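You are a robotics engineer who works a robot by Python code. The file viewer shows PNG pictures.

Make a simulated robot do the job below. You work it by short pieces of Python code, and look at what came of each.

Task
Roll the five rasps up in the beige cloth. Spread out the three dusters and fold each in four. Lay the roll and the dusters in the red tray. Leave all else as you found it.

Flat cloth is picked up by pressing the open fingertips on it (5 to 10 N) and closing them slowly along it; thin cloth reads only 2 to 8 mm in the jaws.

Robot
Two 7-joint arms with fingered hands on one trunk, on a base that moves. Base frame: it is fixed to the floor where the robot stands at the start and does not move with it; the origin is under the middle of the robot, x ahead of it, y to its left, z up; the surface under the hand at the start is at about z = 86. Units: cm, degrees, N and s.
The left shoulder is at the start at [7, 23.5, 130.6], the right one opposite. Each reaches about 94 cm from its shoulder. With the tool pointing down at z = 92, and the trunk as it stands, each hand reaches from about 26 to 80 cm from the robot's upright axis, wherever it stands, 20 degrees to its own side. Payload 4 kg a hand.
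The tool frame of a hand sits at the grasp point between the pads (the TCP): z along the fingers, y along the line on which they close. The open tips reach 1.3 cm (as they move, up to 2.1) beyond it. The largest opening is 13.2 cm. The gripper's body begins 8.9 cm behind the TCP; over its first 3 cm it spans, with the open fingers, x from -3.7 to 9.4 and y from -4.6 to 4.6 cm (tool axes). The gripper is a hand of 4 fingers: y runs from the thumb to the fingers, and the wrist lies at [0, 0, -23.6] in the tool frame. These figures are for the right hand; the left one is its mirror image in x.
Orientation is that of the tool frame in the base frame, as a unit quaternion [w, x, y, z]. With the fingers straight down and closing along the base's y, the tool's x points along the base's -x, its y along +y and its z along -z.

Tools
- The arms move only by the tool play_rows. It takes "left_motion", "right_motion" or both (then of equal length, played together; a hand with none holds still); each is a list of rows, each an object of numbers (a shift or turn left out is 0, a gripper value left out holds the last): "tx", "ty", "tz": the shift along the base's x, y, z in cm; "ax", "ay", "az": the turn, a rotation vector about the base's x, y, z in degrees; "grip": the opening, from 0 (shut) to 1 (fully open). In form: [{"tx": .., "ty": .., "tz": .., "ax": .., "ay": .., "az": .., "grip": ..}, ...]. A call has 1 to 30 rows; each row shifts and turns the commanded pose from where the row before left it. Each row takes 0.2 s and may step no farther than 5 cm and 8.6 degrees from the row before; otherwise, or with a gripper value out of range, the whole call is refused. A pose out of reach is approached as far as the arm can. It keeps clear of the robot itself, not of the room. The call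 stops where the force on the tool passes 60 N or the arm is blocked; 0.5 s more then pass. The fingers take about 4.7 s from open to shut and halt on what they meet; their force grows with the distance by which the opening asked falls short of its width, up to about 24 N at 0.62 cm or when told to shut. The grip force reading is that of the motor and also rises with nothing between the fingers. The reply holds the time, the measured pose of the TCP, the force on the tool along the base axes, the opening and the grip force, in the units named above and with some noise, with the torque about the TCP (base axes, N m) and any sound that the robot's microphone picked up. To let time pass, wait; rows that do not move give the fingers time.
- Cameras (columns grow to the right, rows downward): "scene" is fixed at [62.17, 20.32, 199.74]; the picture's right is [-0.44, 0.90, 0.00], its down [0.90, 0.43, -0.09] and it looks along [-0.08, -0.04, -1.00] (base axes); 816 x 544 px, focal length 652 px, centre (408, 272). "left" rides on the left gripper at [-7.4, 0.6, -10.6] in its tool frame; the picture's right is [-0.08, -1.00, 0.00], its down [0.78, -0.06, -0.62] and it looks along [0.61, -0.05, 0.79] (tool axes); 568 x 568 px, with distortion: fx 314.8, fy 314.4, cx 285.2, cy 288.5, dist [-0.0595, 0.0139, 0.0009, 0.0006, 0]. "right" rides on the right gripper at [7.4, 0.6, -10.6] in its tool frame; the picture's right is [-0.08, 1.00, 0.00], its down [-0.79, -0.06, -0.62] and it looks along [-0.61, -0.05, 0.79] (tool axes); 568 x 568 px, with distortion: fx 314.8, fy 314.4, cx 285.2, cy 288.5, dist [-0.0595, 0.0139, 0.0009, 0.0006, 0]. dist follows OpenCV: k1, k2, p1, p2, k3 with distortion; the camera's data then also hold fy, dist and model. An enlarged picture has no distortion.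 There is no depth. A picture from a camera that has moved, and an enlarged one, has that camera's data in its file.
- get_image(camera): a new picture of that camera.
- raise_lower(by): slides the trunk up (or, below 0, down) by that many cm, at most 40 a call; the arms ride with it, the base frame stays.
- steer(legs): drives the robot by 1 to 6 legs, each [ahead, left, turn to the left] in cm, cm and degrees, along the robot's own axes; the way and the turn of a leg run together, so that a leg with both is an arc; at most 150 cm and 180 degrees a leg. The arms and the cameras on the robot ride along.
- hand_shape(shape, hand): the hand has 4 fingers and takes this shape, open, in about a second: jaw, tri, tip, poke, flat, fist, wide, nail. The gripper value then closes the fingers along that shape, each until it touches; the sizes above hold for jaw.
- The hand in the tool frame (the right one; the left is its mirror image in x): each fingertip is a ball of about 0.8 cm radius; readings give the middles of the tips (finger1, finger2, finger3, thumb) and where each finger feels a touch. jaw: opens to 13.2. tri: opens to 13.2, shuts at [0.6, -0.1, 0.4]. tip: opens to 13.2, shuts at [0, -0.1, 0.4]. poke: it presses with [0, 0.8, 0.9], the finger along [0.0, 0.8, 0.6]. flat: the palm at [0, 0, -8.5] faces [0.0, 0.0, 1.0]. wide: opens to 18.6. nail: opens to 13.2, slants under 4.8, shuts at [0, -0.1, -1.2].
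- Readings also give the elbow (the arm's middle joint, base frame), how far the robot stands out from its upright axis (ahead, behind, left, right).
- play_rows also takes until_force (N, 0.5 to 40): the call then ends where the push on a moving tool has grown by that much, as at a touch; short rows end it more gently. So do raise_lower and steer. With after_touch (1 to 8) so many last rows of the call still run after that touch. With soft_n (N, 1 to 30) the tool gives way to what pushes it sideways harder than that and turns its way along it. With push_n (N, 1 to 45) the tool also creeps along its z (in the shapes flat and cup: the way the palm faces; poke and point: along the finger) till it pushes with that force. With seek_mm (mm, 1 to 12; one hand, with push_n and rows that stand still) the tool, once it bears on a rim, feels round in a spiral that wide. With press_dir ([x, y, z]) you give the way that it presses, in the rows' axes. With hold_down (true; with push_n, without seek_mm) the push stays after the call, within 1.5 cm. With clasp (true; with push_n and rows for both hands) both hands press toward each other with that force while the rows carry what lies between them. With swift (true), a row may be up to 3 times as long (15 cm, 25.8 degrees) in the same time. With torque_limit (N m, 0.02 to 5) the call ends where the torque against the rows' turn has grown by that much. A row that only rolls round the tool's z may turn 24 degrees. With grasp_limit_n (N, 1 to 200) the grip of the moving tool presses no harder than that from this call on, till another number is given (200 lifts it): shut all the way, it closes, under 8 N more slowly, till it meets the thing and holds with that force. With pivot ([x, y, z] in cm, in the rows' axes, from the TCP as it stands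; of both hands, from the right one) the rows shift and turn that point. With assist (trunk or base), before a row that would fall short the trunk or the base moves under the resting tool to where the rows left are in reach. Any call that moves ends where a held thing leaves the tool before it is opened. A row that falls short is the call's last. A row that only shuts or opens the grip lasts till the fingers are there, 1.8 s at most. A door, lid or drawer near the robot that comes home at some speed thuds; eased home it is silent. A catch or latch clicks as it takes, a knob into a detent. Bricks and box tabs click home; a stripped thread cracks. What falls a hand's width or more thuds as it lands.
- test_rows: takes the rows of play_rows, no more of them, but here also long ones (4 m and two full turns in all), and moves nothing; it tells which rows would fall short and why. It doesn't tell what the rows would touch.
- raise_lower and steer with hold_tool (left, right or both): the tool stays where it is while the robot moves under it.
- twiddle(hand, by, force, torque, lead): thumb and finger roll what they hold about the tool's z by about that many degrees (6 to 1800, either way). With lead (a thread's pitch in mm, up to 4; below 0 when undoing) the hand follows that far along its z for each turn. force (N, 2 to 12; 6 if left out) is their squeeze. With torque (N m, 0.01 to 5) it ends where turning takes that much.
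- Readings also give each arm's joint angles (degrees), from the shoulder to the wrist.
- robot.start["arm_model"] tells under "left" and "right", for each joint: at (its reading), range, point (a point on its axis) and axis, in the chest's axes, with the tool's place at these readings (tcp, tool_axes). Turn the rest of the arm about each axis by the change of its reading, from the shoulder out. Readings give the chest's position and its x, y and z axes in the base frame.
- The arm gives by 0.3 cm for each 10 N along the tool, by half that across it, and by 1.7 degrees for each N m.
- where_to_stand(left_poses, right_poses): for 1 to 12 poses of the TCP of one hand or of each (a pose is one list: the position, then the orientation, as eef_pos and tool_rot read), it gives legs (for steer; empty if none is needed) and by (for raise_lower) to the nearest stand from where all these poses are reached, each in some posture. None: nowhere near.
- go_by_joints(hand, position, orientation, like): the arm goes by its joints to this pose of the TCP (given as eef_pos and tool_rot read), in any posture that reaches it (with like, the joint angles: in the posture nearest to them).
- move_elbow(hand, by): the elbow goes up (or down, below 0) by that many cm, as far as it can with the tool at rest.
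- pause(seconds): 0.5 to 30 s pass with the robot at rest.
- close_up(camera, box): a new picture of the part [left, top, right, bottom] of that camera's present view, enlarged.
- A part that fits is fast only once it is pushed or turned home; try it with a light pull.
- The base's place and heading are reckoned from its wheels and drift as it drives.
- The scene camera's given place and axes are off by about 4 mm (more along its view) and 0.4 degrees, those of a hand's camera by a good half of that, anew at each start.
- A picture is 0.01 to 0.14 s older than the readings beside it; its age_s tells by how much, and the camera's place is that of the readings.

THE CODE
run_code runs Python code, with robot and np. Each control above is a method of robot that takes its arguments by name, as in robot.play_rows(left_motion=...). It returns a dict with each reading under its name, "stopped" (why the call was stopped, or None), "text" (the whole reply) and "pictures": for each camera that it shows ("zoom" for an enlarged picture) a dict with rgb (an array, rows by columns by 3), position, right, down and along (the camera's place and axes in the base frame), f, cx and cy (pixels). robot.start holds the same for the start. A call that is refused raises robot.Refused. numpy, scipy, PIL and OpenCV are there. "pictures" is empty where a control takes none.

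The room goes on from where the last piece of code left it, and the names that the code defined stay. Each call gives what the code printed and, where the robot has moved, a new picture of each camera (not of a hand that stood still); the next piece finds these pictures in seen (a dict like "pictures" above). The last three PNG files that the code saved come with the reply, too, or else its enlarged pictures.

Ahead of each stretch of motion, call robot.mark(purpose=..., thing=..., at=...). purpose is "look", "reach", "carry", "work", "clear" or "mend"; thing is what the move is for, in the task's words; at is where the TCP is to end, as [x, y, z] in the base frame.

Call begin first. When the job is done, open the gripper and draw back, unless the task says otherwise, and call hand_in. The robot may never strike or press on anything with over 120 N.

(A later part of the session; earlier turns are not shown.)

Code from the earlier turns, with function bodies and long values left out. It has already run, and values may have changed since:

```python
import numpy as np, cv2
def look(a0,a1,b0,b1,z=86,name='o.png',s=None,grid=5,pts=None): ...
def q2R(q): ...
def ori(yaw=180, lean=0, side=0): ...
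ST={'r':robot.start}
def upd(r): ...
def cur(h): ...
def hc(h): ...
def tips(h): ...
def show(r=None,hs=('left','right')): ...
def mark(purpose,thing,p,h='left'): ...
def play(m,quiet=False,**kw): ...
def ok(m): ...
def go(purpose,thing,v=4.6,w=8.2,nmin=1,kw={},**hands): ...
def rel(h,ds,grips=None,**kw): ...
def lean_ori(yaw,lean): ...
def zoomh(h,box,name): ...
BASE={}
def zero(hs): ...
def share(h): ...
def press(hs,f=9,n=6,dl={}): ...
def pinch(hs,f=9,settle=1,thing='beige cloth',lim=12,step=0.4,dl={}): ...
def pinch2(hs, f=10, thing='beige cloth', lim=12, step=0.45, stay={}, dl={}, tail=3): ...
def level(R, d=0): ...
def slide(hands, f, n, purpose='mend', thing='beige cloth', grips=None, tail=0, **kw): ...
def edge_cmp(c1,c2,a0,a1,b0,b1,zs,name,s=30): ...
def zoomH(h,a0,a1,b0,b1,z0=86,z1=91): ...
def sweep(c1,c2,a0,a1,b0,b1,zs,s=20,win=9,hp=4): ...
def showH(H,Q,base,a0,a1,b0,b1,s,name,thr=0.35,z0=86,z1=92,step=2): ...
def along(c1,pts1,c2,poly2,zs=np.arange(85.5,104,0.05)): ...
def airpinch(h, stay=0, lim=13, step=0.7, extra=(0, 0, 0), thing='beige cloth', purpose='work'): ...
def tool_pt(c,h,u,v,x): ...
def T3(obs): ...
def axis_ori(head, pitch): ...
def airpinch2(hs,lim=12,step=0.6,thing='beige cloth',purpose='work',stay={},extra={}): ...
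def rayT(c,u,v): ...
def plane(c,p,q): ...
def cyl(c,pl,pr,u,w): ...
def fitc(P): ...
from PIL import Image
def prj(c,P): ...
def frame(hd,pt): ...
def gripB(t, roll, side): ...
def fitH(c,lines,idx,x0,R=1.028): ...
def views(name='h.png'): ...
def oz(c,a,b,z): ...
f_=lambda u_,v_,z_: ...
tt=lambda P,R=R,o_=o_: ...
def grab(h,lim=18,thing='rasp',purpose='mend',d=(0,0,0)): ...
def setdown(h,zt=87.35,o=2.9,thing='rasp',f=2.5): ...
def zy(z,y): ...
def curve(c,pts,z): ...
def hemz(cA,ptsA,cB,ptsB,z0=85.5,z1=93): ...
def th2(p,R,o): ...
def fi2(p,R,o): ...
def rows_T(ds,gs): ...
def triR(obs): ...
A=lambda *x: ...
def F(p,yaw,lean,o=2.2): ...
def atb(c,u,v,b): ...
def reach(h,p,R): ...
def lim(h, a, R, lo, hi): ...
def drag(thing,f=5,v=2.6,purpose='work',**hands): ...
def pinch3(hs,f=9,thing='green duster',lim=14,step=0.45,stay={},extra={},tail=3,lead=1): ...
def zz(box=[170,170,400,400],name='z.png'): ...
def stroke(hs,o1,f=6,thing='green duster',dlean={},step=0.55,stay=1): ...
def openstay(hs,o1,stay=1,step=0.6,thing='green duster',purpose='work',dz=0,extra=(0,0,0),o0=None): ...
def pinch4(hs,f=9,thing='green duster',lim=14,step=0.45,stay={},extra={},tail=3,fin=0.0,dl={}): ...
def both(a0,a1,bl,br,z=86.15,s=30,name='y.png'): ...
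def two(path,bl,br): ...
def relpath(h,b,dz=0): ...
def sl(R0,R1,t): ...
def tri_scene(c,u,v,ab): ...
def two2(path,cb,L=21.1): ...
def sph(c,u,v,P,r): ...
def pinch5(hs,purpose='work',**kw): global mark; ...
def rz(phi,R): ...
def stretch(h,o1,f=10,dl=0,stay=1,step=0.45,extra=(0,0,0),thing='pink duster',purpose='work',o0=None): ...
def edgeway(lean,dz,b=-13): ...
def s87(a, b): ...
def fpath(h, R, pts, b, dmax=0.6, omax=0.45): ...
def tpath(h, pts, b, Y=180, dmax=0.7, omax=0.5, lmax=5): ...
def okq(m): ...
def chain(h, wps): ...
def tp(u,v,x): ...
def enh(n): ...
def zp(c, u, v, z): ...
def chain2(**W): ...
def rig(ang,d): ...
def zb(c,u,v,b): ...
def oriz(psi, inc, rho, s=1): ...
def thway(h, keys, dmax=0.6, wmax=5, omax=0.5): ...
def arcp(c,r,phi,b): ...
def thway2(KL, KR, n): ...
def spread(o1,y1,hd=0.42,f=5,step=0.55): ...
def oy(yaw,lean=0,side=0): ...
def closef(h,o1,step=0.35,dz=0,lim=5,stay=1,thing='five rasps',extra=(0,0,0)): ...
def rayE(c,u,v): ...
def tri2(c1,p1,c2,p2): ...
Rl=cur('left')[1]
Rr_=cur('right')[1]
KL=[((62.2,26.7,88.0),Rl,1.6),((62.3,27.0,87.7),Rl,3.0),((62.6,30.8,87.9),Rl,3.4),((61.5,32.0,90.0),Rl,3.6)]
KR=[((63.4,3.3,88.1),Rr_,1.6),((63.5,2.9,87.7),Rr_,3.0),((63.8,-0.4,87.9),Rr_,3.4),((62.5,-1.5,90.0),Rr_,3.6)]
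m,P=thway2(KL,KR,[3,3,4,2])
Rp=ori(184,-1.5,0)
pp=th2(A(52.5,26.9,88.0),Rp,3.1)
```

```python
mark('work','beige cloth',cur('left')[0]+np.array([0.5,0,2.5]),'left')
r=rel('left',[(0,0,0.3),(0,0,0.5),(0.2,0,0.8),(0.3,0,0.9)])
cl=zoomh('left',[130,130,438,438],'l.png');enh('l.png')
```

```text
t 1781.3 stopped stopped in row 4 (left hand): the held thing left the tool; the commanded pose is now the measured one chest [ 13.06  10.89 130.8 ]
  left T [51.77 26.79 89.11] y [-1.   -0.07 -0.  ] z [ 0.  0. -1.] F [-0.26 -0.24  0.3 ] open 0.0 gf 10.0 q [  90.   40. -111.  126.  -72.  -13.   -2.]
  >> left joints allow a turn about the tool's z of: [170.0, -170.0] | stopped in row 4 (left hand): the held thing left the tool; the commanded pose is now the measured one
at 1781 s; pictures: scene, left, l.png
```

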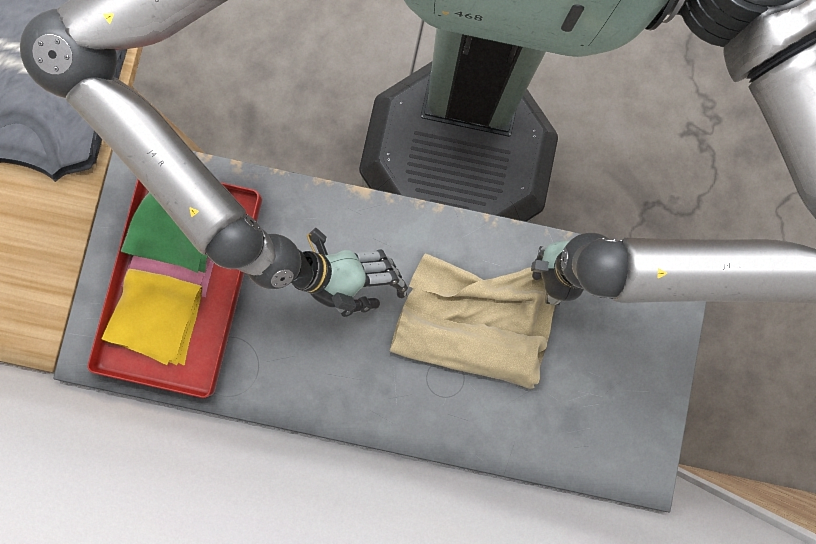

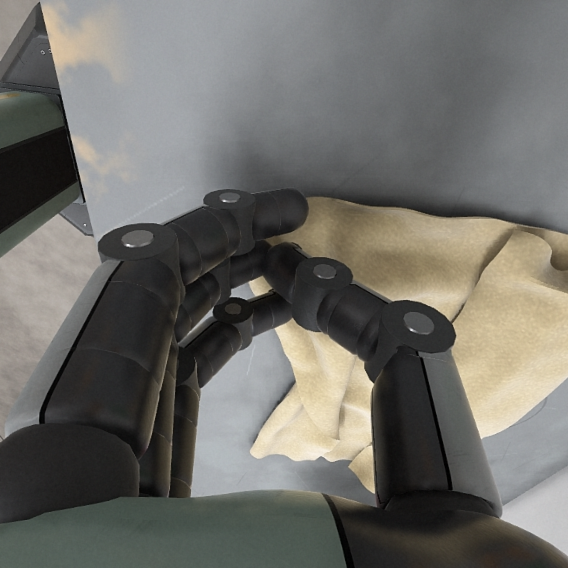

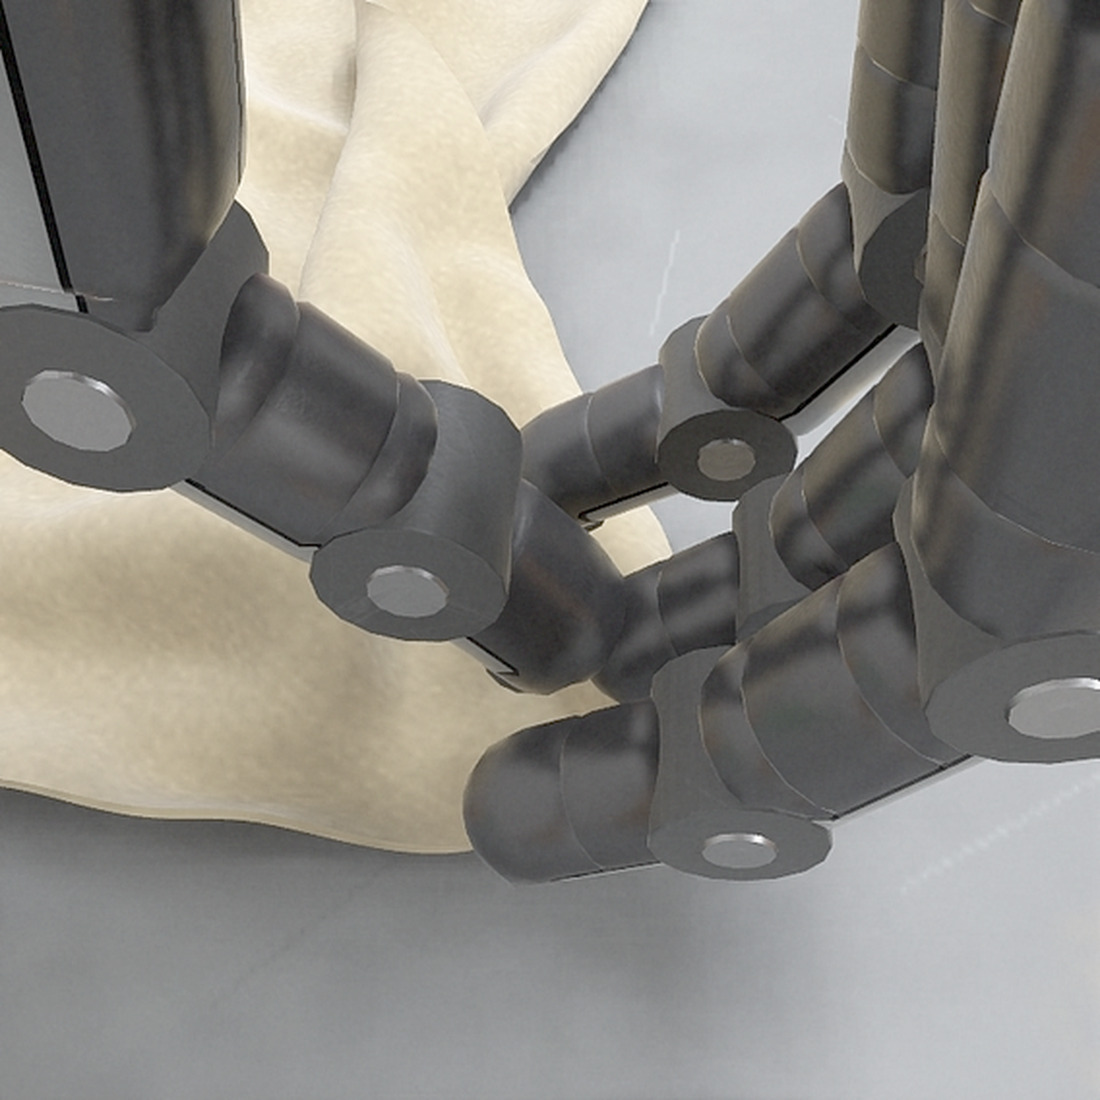

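```python
Rp=ori(184,0,0);pp=th2(A(55.2,26.6,88.6),Rp,5.2);print(pp)
mark('mend','beige cloth',pp,'left')
p,R=cur('left')
r=rel('left',[tuple((pp-p)/9)]*9+[(0,0,0)],grips=list(np.linspace(1.4,5.2,9))+[None])
cl=zoomh('left',[100,100,468,468],'l.png');enh('l.png');print(tips('left'))
```

```text
[51.66 26.35 89.  ]
t 1786.4 stopped None chest [ 13.06  10.87 130.8 ]
  left T [51.68 26.34 89.02] y [-1.   -0.07 -0.  ] z [ 0.  0. -1.] F [-0.27  0.17  0.2 ] open 5.19 gf 0.1 q [  90.   39. -111.  125.  -72.  -13.   -2.]
  >> left joints allow a turn about the tool's z of: [170.0, -170.0]
[[48.09 28.35 88.53]
 [48.32 26.07 88.48]
 [48.5  23.73 88.54]
 [55.06 26.61 88.71]]
at 1786 s; pictures: scene, left, l.png
```

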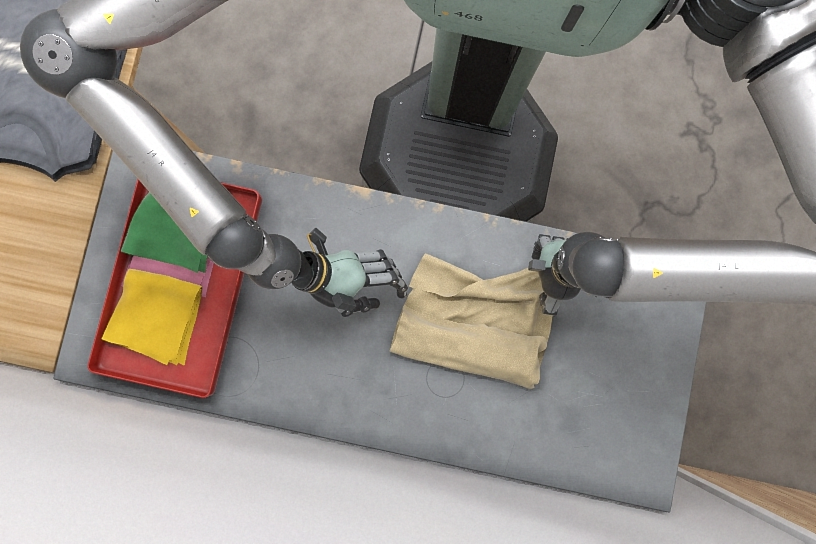

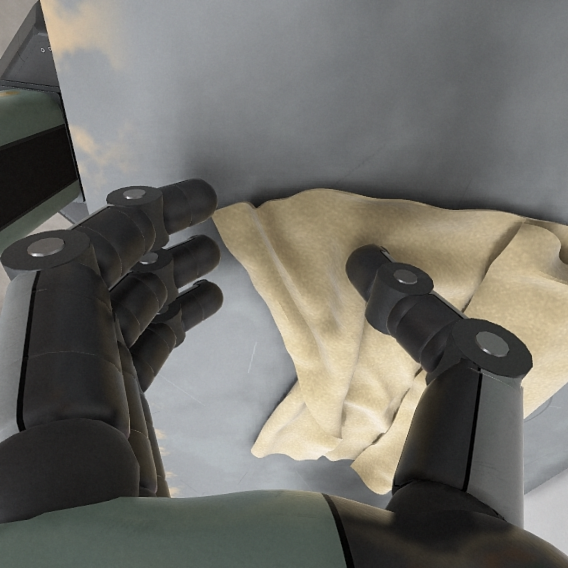

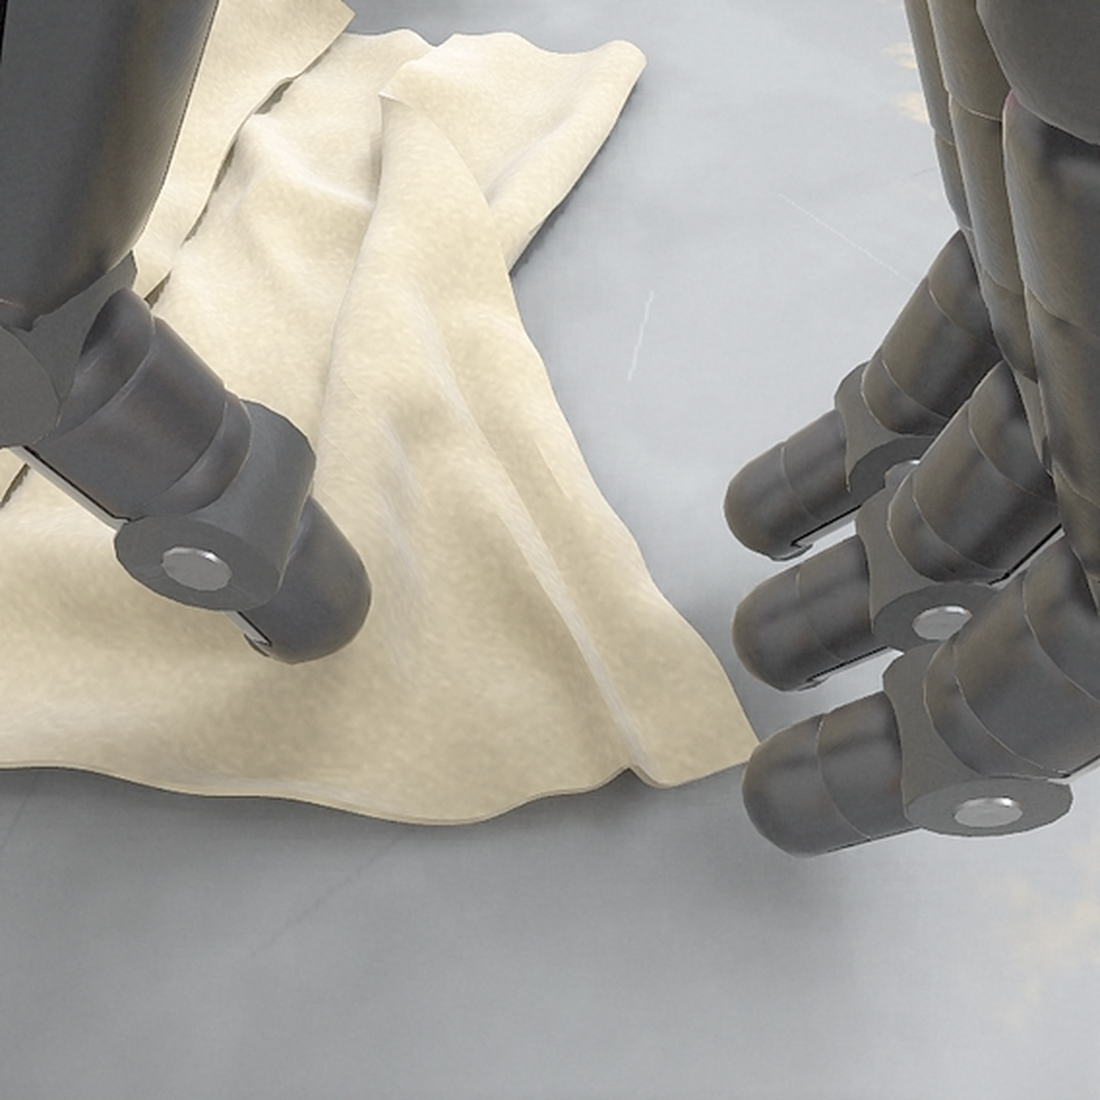

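```python
for u,v in [(765,755),(665,785),(630,770),(440,822),(700,640),(600,510),(520,320),(0,765),(600,680),(520,530)]: print((u,v),zp(cl,u,v,86.3))
```

```text
(765, 755) [48.1 27.2 86.3]
(665, 785) [49.6 27.9 86.3]
(630, 770) [50.1 27.7 86.3]
(440, 822) [52.9 29.  86.3]
(700, 640) [49.2 25.2 86.3]
(600, 510) [51.2 22.6 86.3]
(520, 320) [53.6 17.3 86.3]
(0, 765) [59.9 29.1 86.3]
(600, 680) [50.8 26.2 86.3]
(520, 530) [52.6 23.3 86.3]
at 1786 s; pictures: none, as the robot has not moved
```

```python
p,R=cur('left');Rp=ori(184,-0.8,0)
r=go('mend','beige cloth',v=0.8,w=4,left=[(np.array([52.25,26.9,87.8]),Rp,None)])
BASE['left']=(np.array(ST['r']['left_force']),np.array(ST['r']['left_wrist_torque']))
r=press(['left'],f=7,n=8);print(tips('left'))
o=ST['r']['left_opening'];g=np.linspace(o,1.8,10);u=-q2R(ST['r']['left_tool_rot'])[:,1]*0.8/2
rows=[dict(tx=float(u[0]*(g[i-1]-g[i])),ty=float(u[1]*(g[i-1]-g[i])),grip=float(g[i]/13.2)) for i in range(1,10)]+[{'tz':0}]
r=upd(robot.play_rows(left_motion=rows,push_n=7,hold_down=True,grasp_limit_n=15));show(r,['left']);print(tips('left'),share('left'))
cl=zoomh('left',[130,130,438,438],'l.png');enh('l.png')
```

```text
t 1787.4 stopped None chest [ 13.06  10.87 130.8 ]
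  left T [52.2  26.9  87.81] y [-1.   -0.07  0.01] z [-0.01  0.   -1.  ] F [-0.49  0.12  0.2 ] open 5.19 gf 0.1 q [  88.   40. -112.  123.  -71.  -13.   -5.]
  >> left joints allow a turn about the tool's z of: [170.0, -180.0]
left thumb share,F,x (0.48, 6.5, 0.2) z 87.4 tips z [0.48 0.52 0.53 0.4 ] [-0.01, -0.06, 0.03] None
[[48.6  28.93 86.96]
 [48.83 26.65 86.92]
 [48.93 24.32 86.9 ]
 [55.72 27.17 86.96]]
t 1791.8 stopped None chest [ 13.01  10.86 130.81]
  left T [53.5  27.08 87.15] y [-1.   -0.07  0.01] z [-0.01  0.   -1.  ] F [-1.17  0.28  6.1 ] open 1.43 gf 3.0 q [  88.   40. -112.  120.  -71.  -12.   -8.]
  >> left_still pressing with: 7 | left_touch: [[-2.19, 0.93, 1.34], -, [2.53, 1.13, 1.29], -] | left joints allow a turn about the tool's z of: [170.0, -180.0]
[[52.14 29.29 86.77]
 [52.05 27.   86.91]
 [52.4  24.67 86.76]
 [54.34 27.2  87.18]] (0.28, 5.9, 0.3)
at 1792 s; pictures: scene, left, l.png
```

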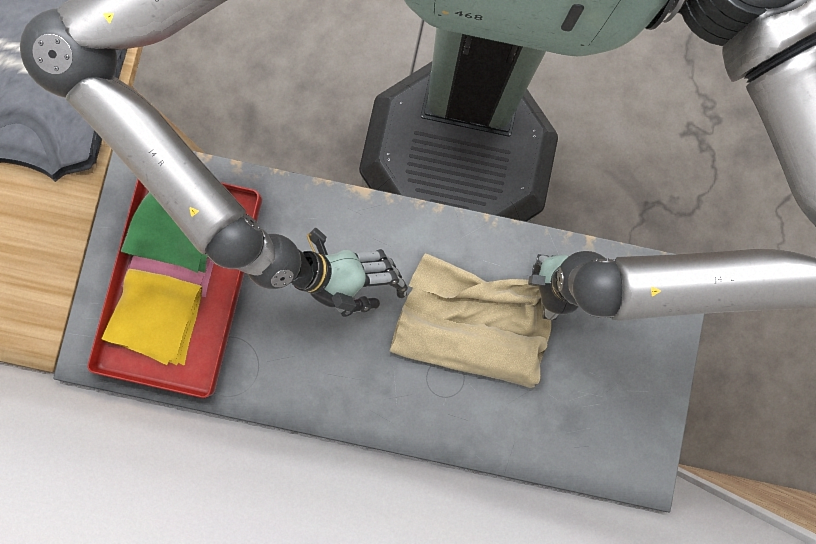

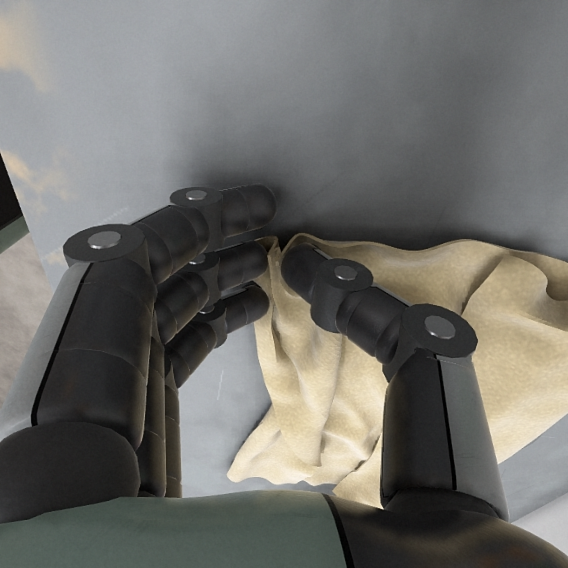

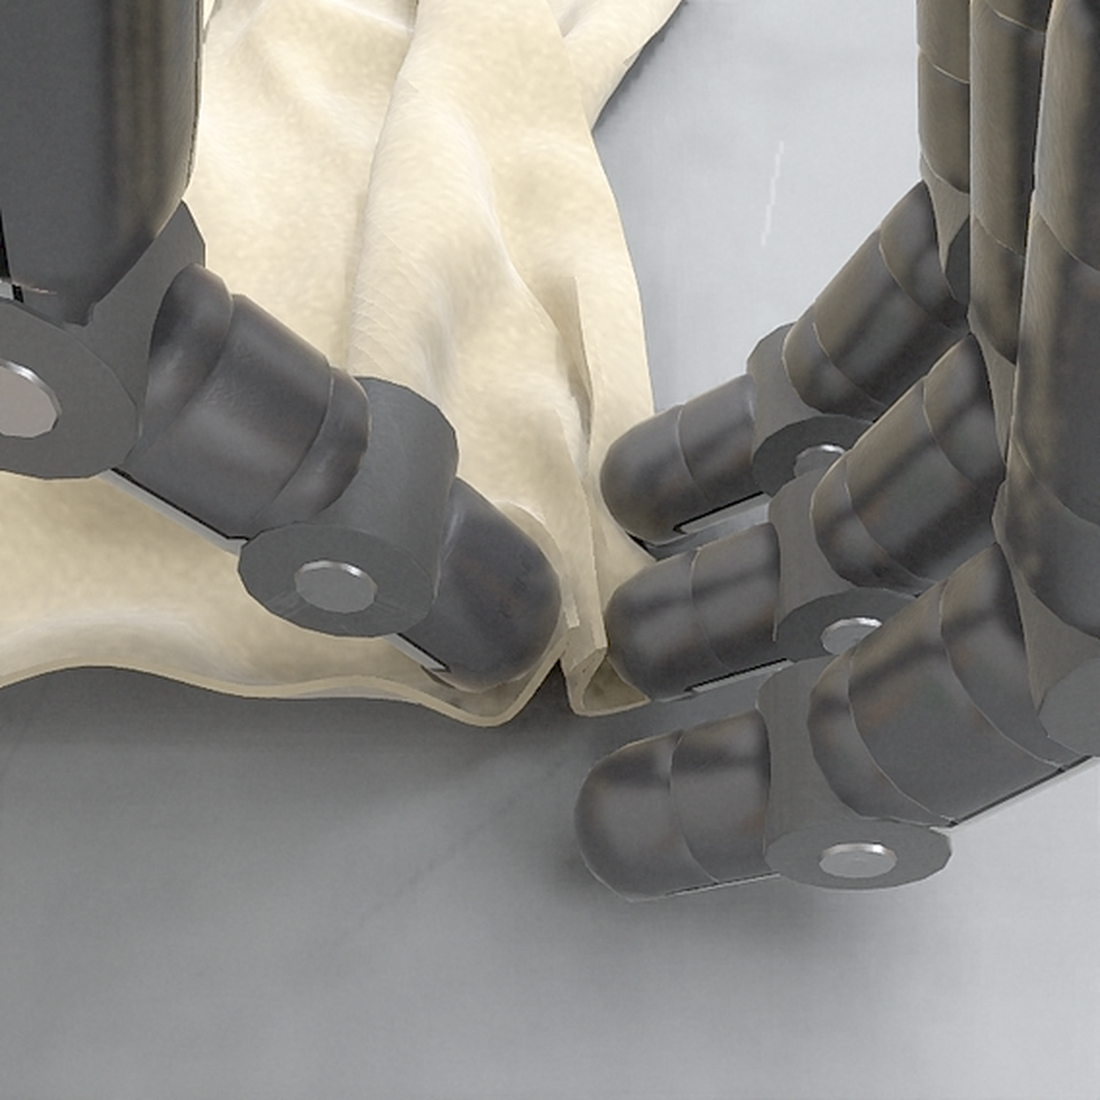

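```python
r=upd(robot.play_rows(left_motion=[{'grip':0}]*5,push_n=4,grasp_limit_n=18));show(r,['left']);print(r['left_fingertips'])
mark('work','beige cloth',cur('left')[0]+np.array([0.5,0,2.5]),'left')
r=rel('left',[(0,0,0.2),(0,0,0.3),(0,0,0.5),(0.2,0,0.7),(0.3,0,0.8)])
cl=zoomh('left',[130,130,438,438],'l.png');enh('l.png')
```

```text
t 1793.6 stopped None chest [ 13.04  10.87 130.8 ]
  left T [53.61 27.04 87.3 ] y [-1.   -0.07  0.01] z [-0.01  0.   -1.  ] F [0.38 1.14 5.7 ] open 0.48 gf 18.2 q [  88.   39. -112.  120.  -71.  -12.   -8.]
  >> left_mean force: [-0.4, 0.88, 4.94] | right_mean force: [0.1, -0.45, 1.25] | left joints allow a turn about the tool's z of: [170.0, -180.0]
[[-2.27, 0.29, 0.22], [-0.02, 1.37, 0.51], [2.21, 0.34, 0.23], [0.07, -0.36, 0.01]]
t 1795.7 stopped None chest [ 13.06  10.87 130.8 ]
  left T [53.98 27.13 89.59] y [-1.   -0.07  0.01] z [-0.01  0.   -1.  ] F [-0.68 -0.25  0.1 ] open 0.14 gf 17.9 q [  90.   40. -110.  121.  -73.  -10.   -7.]
  >> left joints allow a turn about the tool's z of: [170.0, -180.0]
at 1796 s; pictures: scene, left, l.png
```

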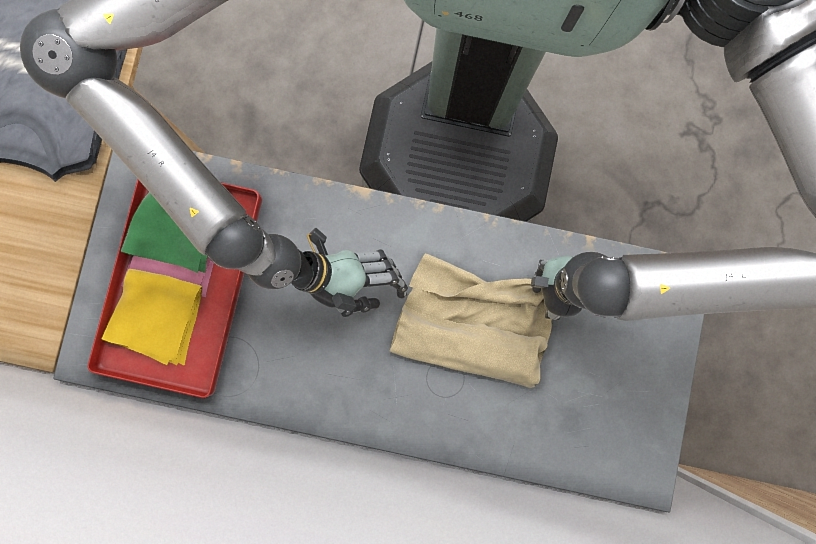

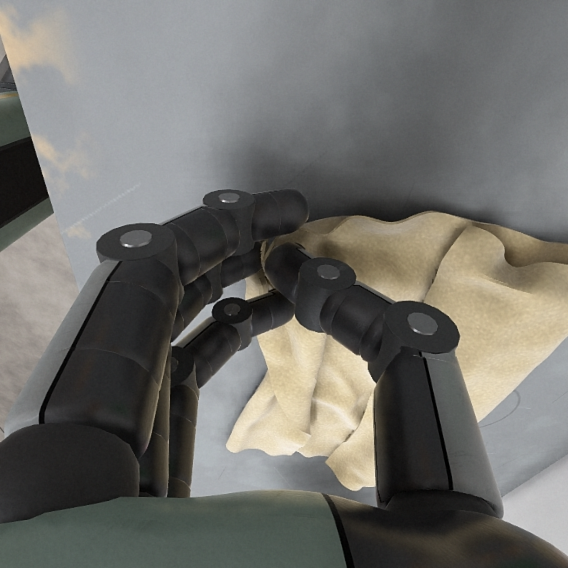

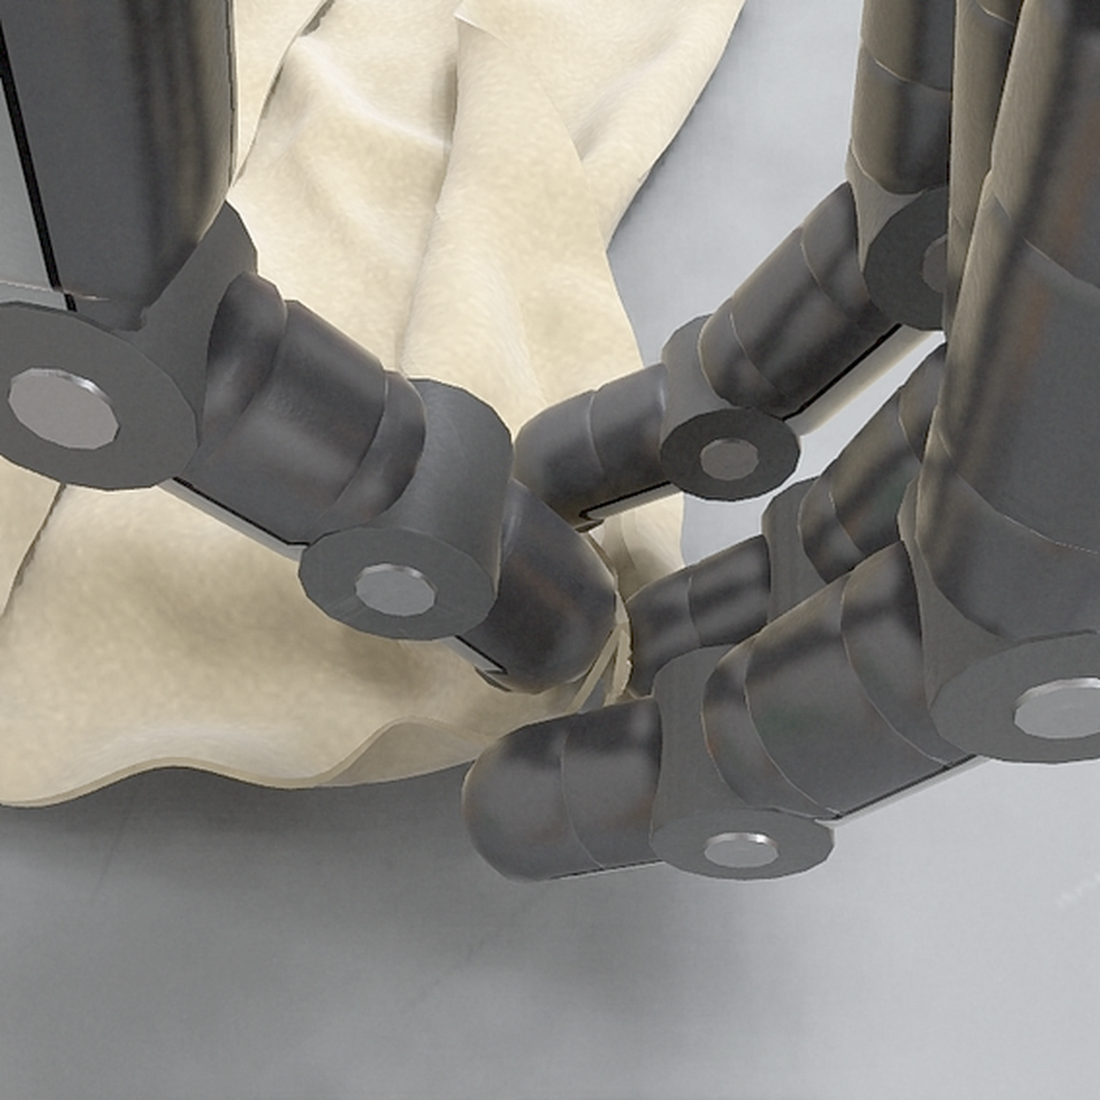

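```python
r=go('work','beige cloth',v=1.6,w=6,left=[(np.array([55.5,27.0,93.5]),oriz(0,16,5,-1),None),(np.array([59.0,27.0,97.8]),oriz(0,36,10,-1),None)])
c,_=look(44,76,-4,34,z=87,name='o.png',grid=2)
cr=zoomh('right',[200,40,520,360],'r.png');enh('r.png')
```

```text
t 1798.1 stopped None chest [ 13.02  10.97 130.79]
  left T [58.97 27.03 97.81] y [-0.99 -0.14  0.1 ] z [-0.   -0.59 -0.81] F [-0.41 -0.   -0.4 ] open 0.0 gf 17.5 q [  87.   66. -100.  116.  -51.   17.  -28.]
  >> left joints allow a turn about the tool's z of: [150.0, -200.0]
at 1798 s; pictures: scene, left, o.png, r.png
```

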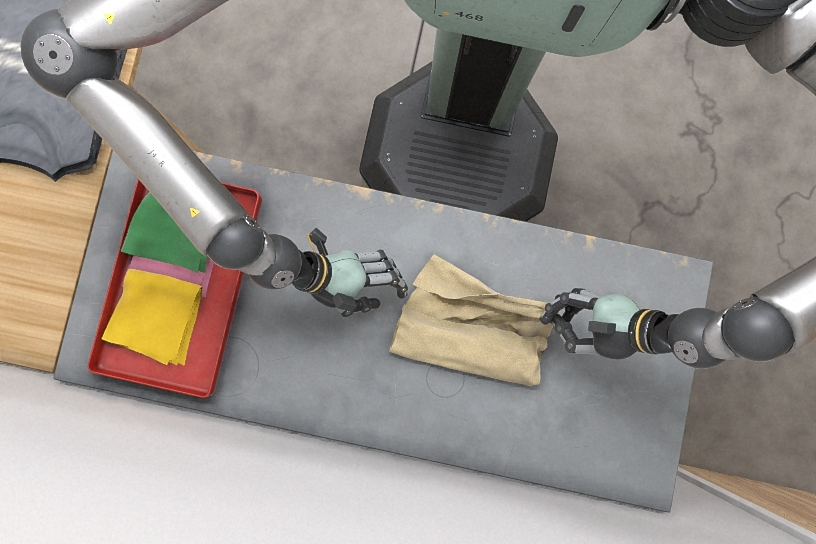

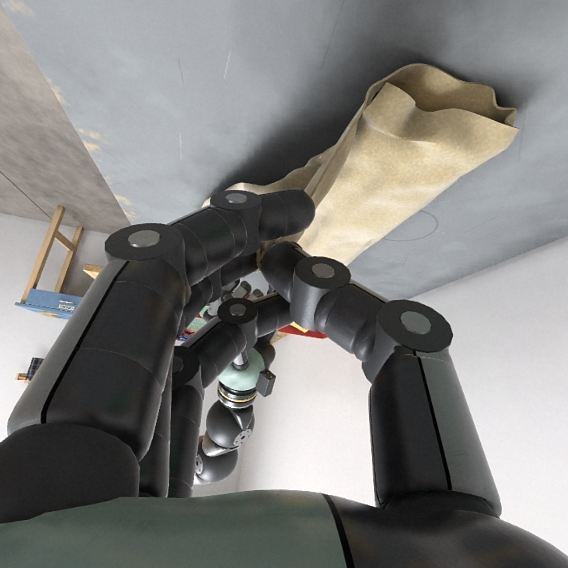

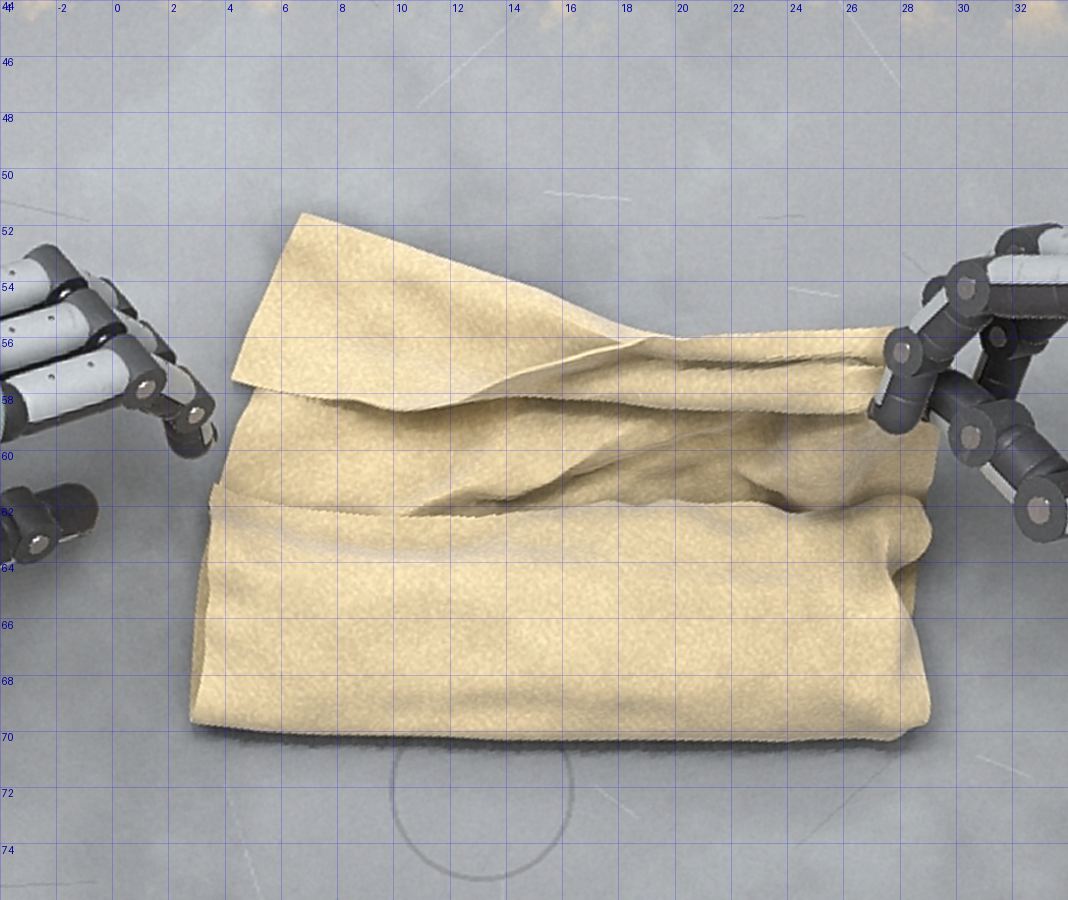

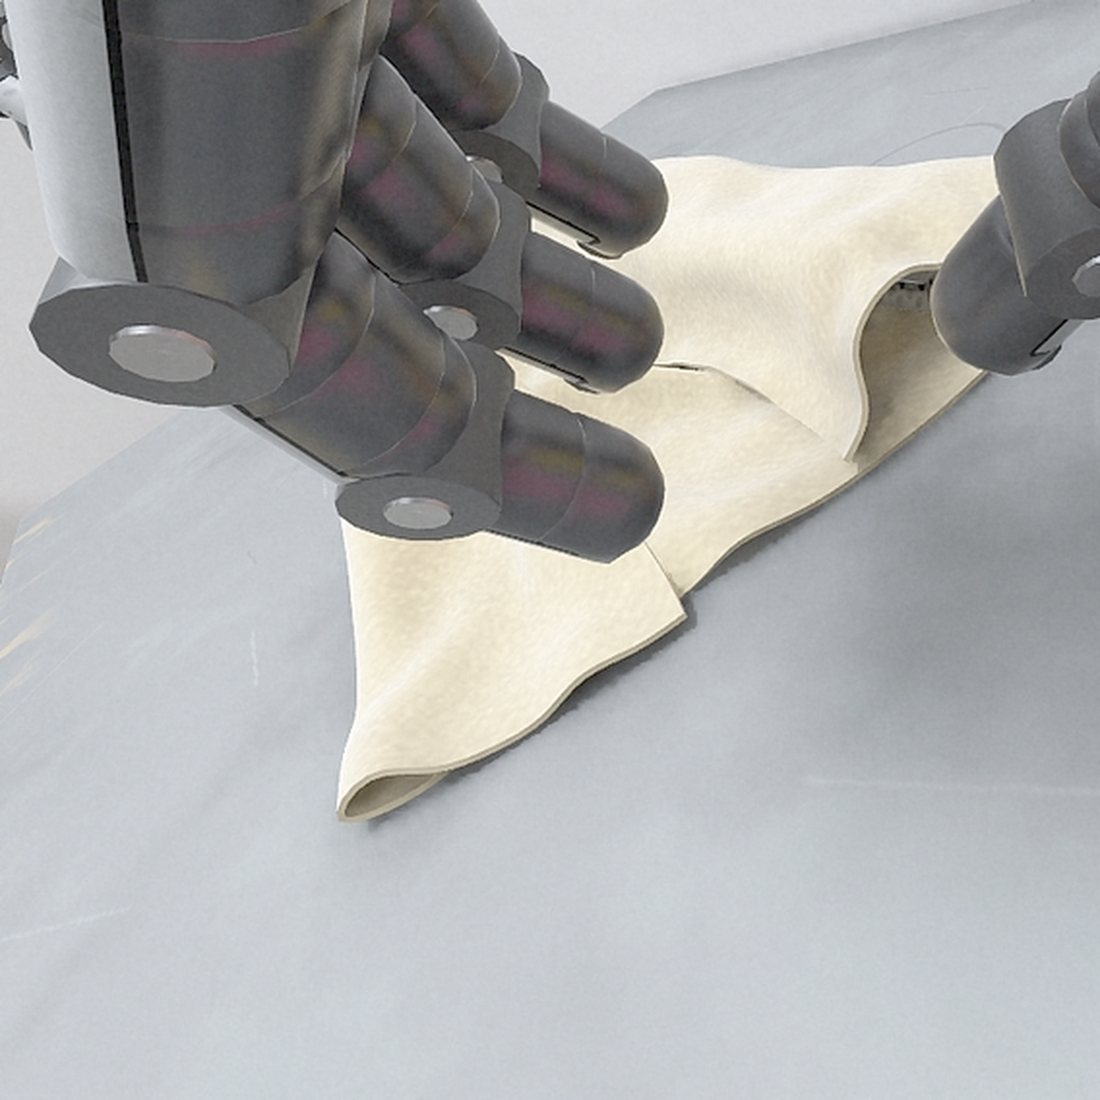

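```python
Rb=oy(226,-10,0);pb=th2(A(60.6,12.8,90.2),Rb,4.4);print(pb)
r=go('reach','beige cloth',v=2.6,w=8,right=[(np.array([59.5,5,94.0]),oriz(0,20,42,1),4.4),(pb+np.array([0,-0.5,1.5]),Rb,4.4),(pb,Rb,4.4)]);print(tips('right'))
cr=zoomh('right',[90,90,478,478],'r.png');enh('r.png')
```

```text
[58.49 10.62 91.14]
t 1802.2 stopped None chest [ 13.08  11.14 130.81]
  right T [58.53 10.65 91.17] y [-0.68 -0.71  0.18] z [-0.12 -0.13 -0.98] F [-0.04 -0.61  0.8 ] open 4.23 gf 0.1 q [ 101.   -3. -120.   88.  -67.   18.  -46.]
  >> right joints allow a turn about the tool's z of: [220.0, -140.0]
[[58.14  6.87 91.16]
 [56.38  8.56 91.23]
 [54.78 10.06 91.23]
 [60.6  12.76 90.19]]
at 1802 s; pictures: scene, right, r.png
```

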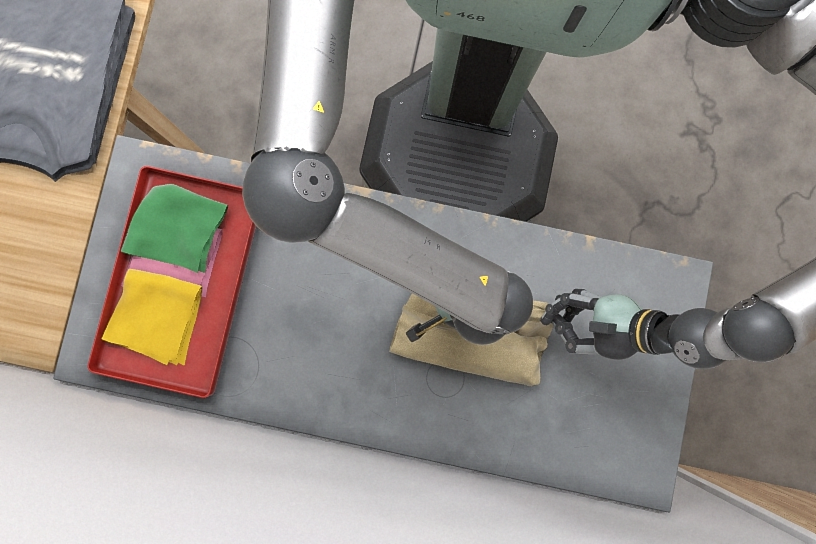

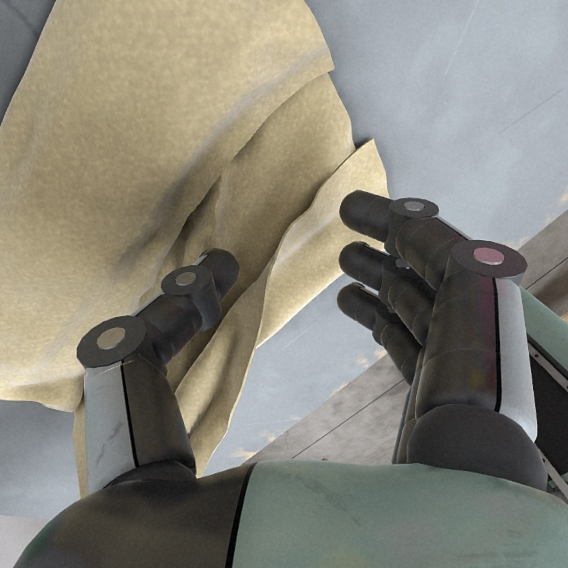

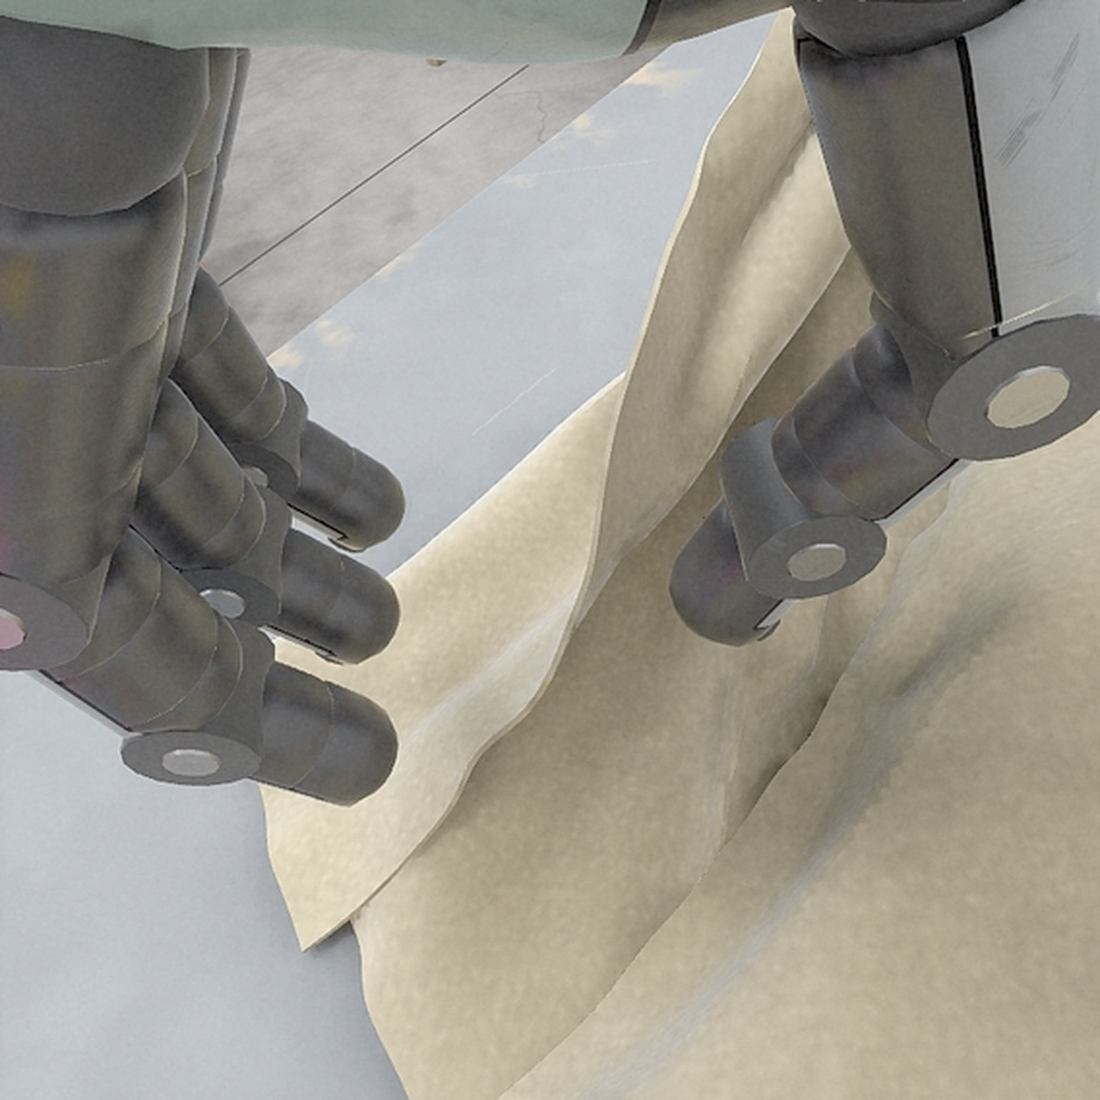

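```python
def za(c,u,v,a):
    o,d=rayE(c,u,v);return (o+d*(a-o[0])/d[0]).round(2)
for u,v,a in [(305,950,57.5),(355,915,57.8),(440,820,58.2),(485,750,58.35),(540,695,58.6),(580,600,58.2),(600,520,57.6),(620,420,56.9)]: print((u,v),za(cr,u,v,a),za(cr,u,v,a+0.4))
print([za(cr,u,v,58.5).tolist() for u,v in [(620,560),(690,490)]])
```

```text
(305, 950) [57.5   4.19 86.78] [57.9   4.31 87.6 ]
(355, 915) [57.8   5.13 86.86] [58.2   5.2  87.71]
(440, 820) [58.2   7.17 87.7 ] [58.6   7.12 88.56]
(485, 750) [58.35  8.42 88.53] [58.75  8.29 89.36]
(540, 695) [58.6   9.64 88.89] [59.    9.43 89.73]
(580, 600) [58.2  11.27 89.38] [58.6  10.97 90.14]
(600, 520) [57.6  12.62 89.75] [58.   12.27 90.42]
(620, 420) [56.9  14.21 90.52] [57.3  13.8  91.09]
[[58.5, 12.09, 89.87], [58.5, 14.08, 89.71]]
at 1802 s; pictures: none, as the robot has not moved
```

```python
K=[((60.2,11.3,88.2),oy(226,-14),4.0),((59.5,10.4,87.45),oy(224,-17),3.8),((57.6,8.7,87.45),oy(220,-20),3.4),((56.5,7.4,87.55),oy(220,-20),3.2)]
m,P=thway2(None,K,[3,2,4,3]);print(ok(m))
mark('reach','beige cloth',P['right'][-1][0],'right');r=play(m);print(tips('right'))
cr=zoomh('right',[130,130,438,438],'r.png');enh('r.png')
```

```text
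True
t 1805.6 stopped None chest [ 13.09  11.14 130.81]
  right T [54.75  5.85 88.85] y [-0.72 -0.6   0.34] z [-0.26 -0.22 -0.94] F [0.34 0.54 0.8 ] open 3.21 gf 0.1 q [  97.   -1. -122.   89.  -72.   22.  -43.]
  >> right joints allow a turn about the tool's z of: [220.0, -140.0]
[[54.35  2.5  89.27]
 [52.84  4.33 89.18]
 [51.44  6.1  89.17]
 [56.45  7.23 87.57]]
at 1806 s; pictures: scene, right, r.png
```

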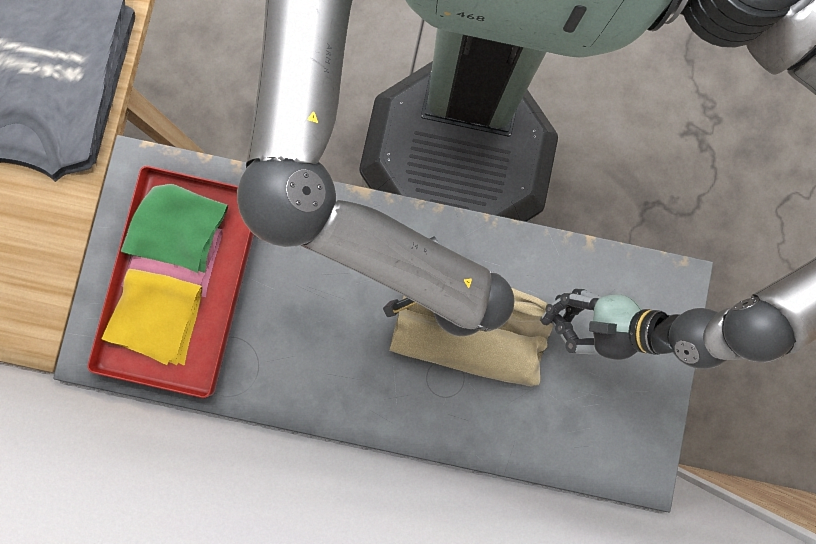

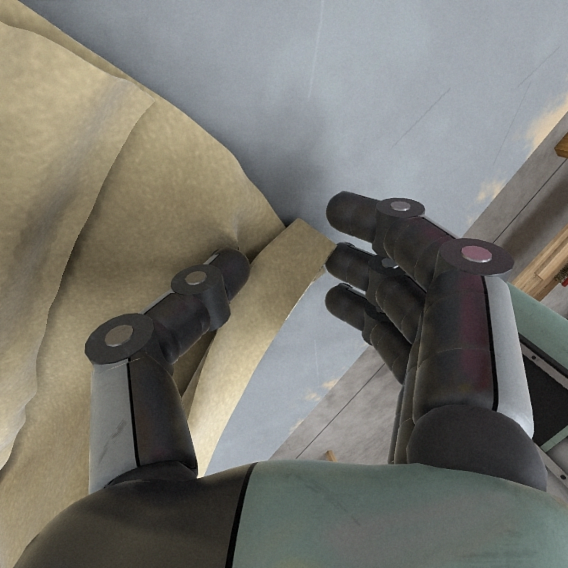

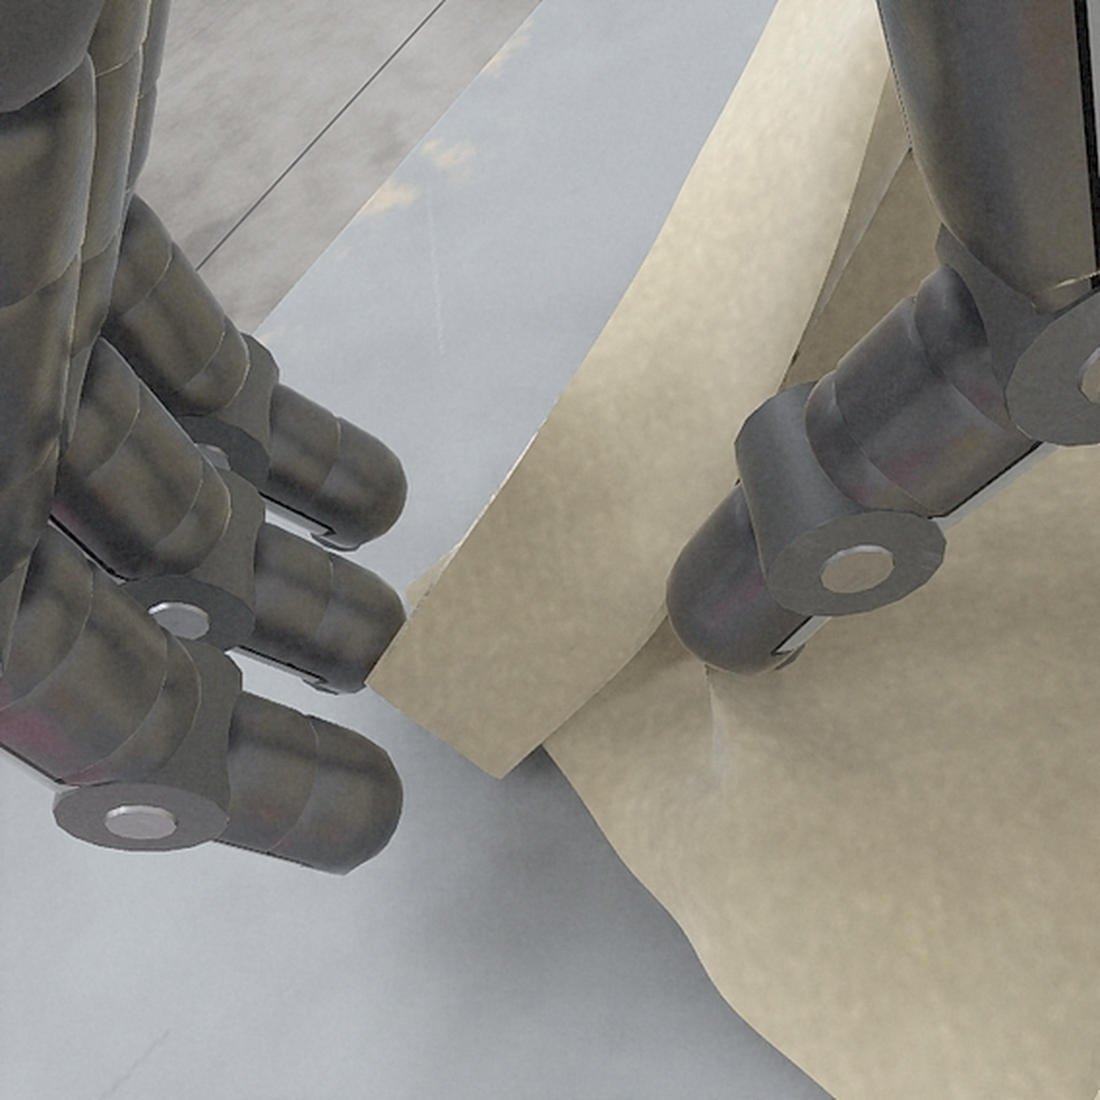

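```python
for u,v in [(368,682),(500,778),(670,610),(500,490),(405,595),(545,745)]: print((u,v),[zp(cr,u,v,z).tolist() for z in (86.5,87.5,88.5,89.5)])
l_=hc('left');Image.fromarray(l_['rgb']).resize((1100,1100),Image.LANCZOS).save('l.png')
c,_=look(46,62,-2,14,z=88,name='o.png',grid=1)
cr2=zoomh('right',[230,190,370,330],'r2.png');enh('r2.png')
```

```text
(368, 682) [[51.4, 4.2, 86.5], [52.3, 4.1, 87.5], [53.1, 3.9, 88.5], [53.9, 3.7, 89.5]]
(500, 778) [[54.2, 4.0, 86.5], [54.8, 3.8, 87.5], [55.4, 3.7, 88.5], [56.0, 3.5, 89.5]]
(670, 610) [[55.0, 7.1, 86.5], [55.6, 6.7, 87.5], [56.1, 6.3, 88.5], [56.6, 5.9, 89.5]]
(500, 490) [[51.3, 7.9, 86.5], [52.1, 7.4, 87.5], [53.0, 6.9, 88.5], [53.8, 6.5, 89.5]]
(405, 595) [[51.0, 5.7, 86.5], [51.9, 5.4, 87.5], [52.7, 5.1, 88.5], [53.6, 4.8, 89.5]]
(545, 745) [[54.5, 4.6, 86.5], [55.1, 4.4, 87.5], [55.7, 4.2, 88.5], [56.3, 4.0, 89.5]]
at 1806 s; pictures: l.png, o.png, r2.png
```

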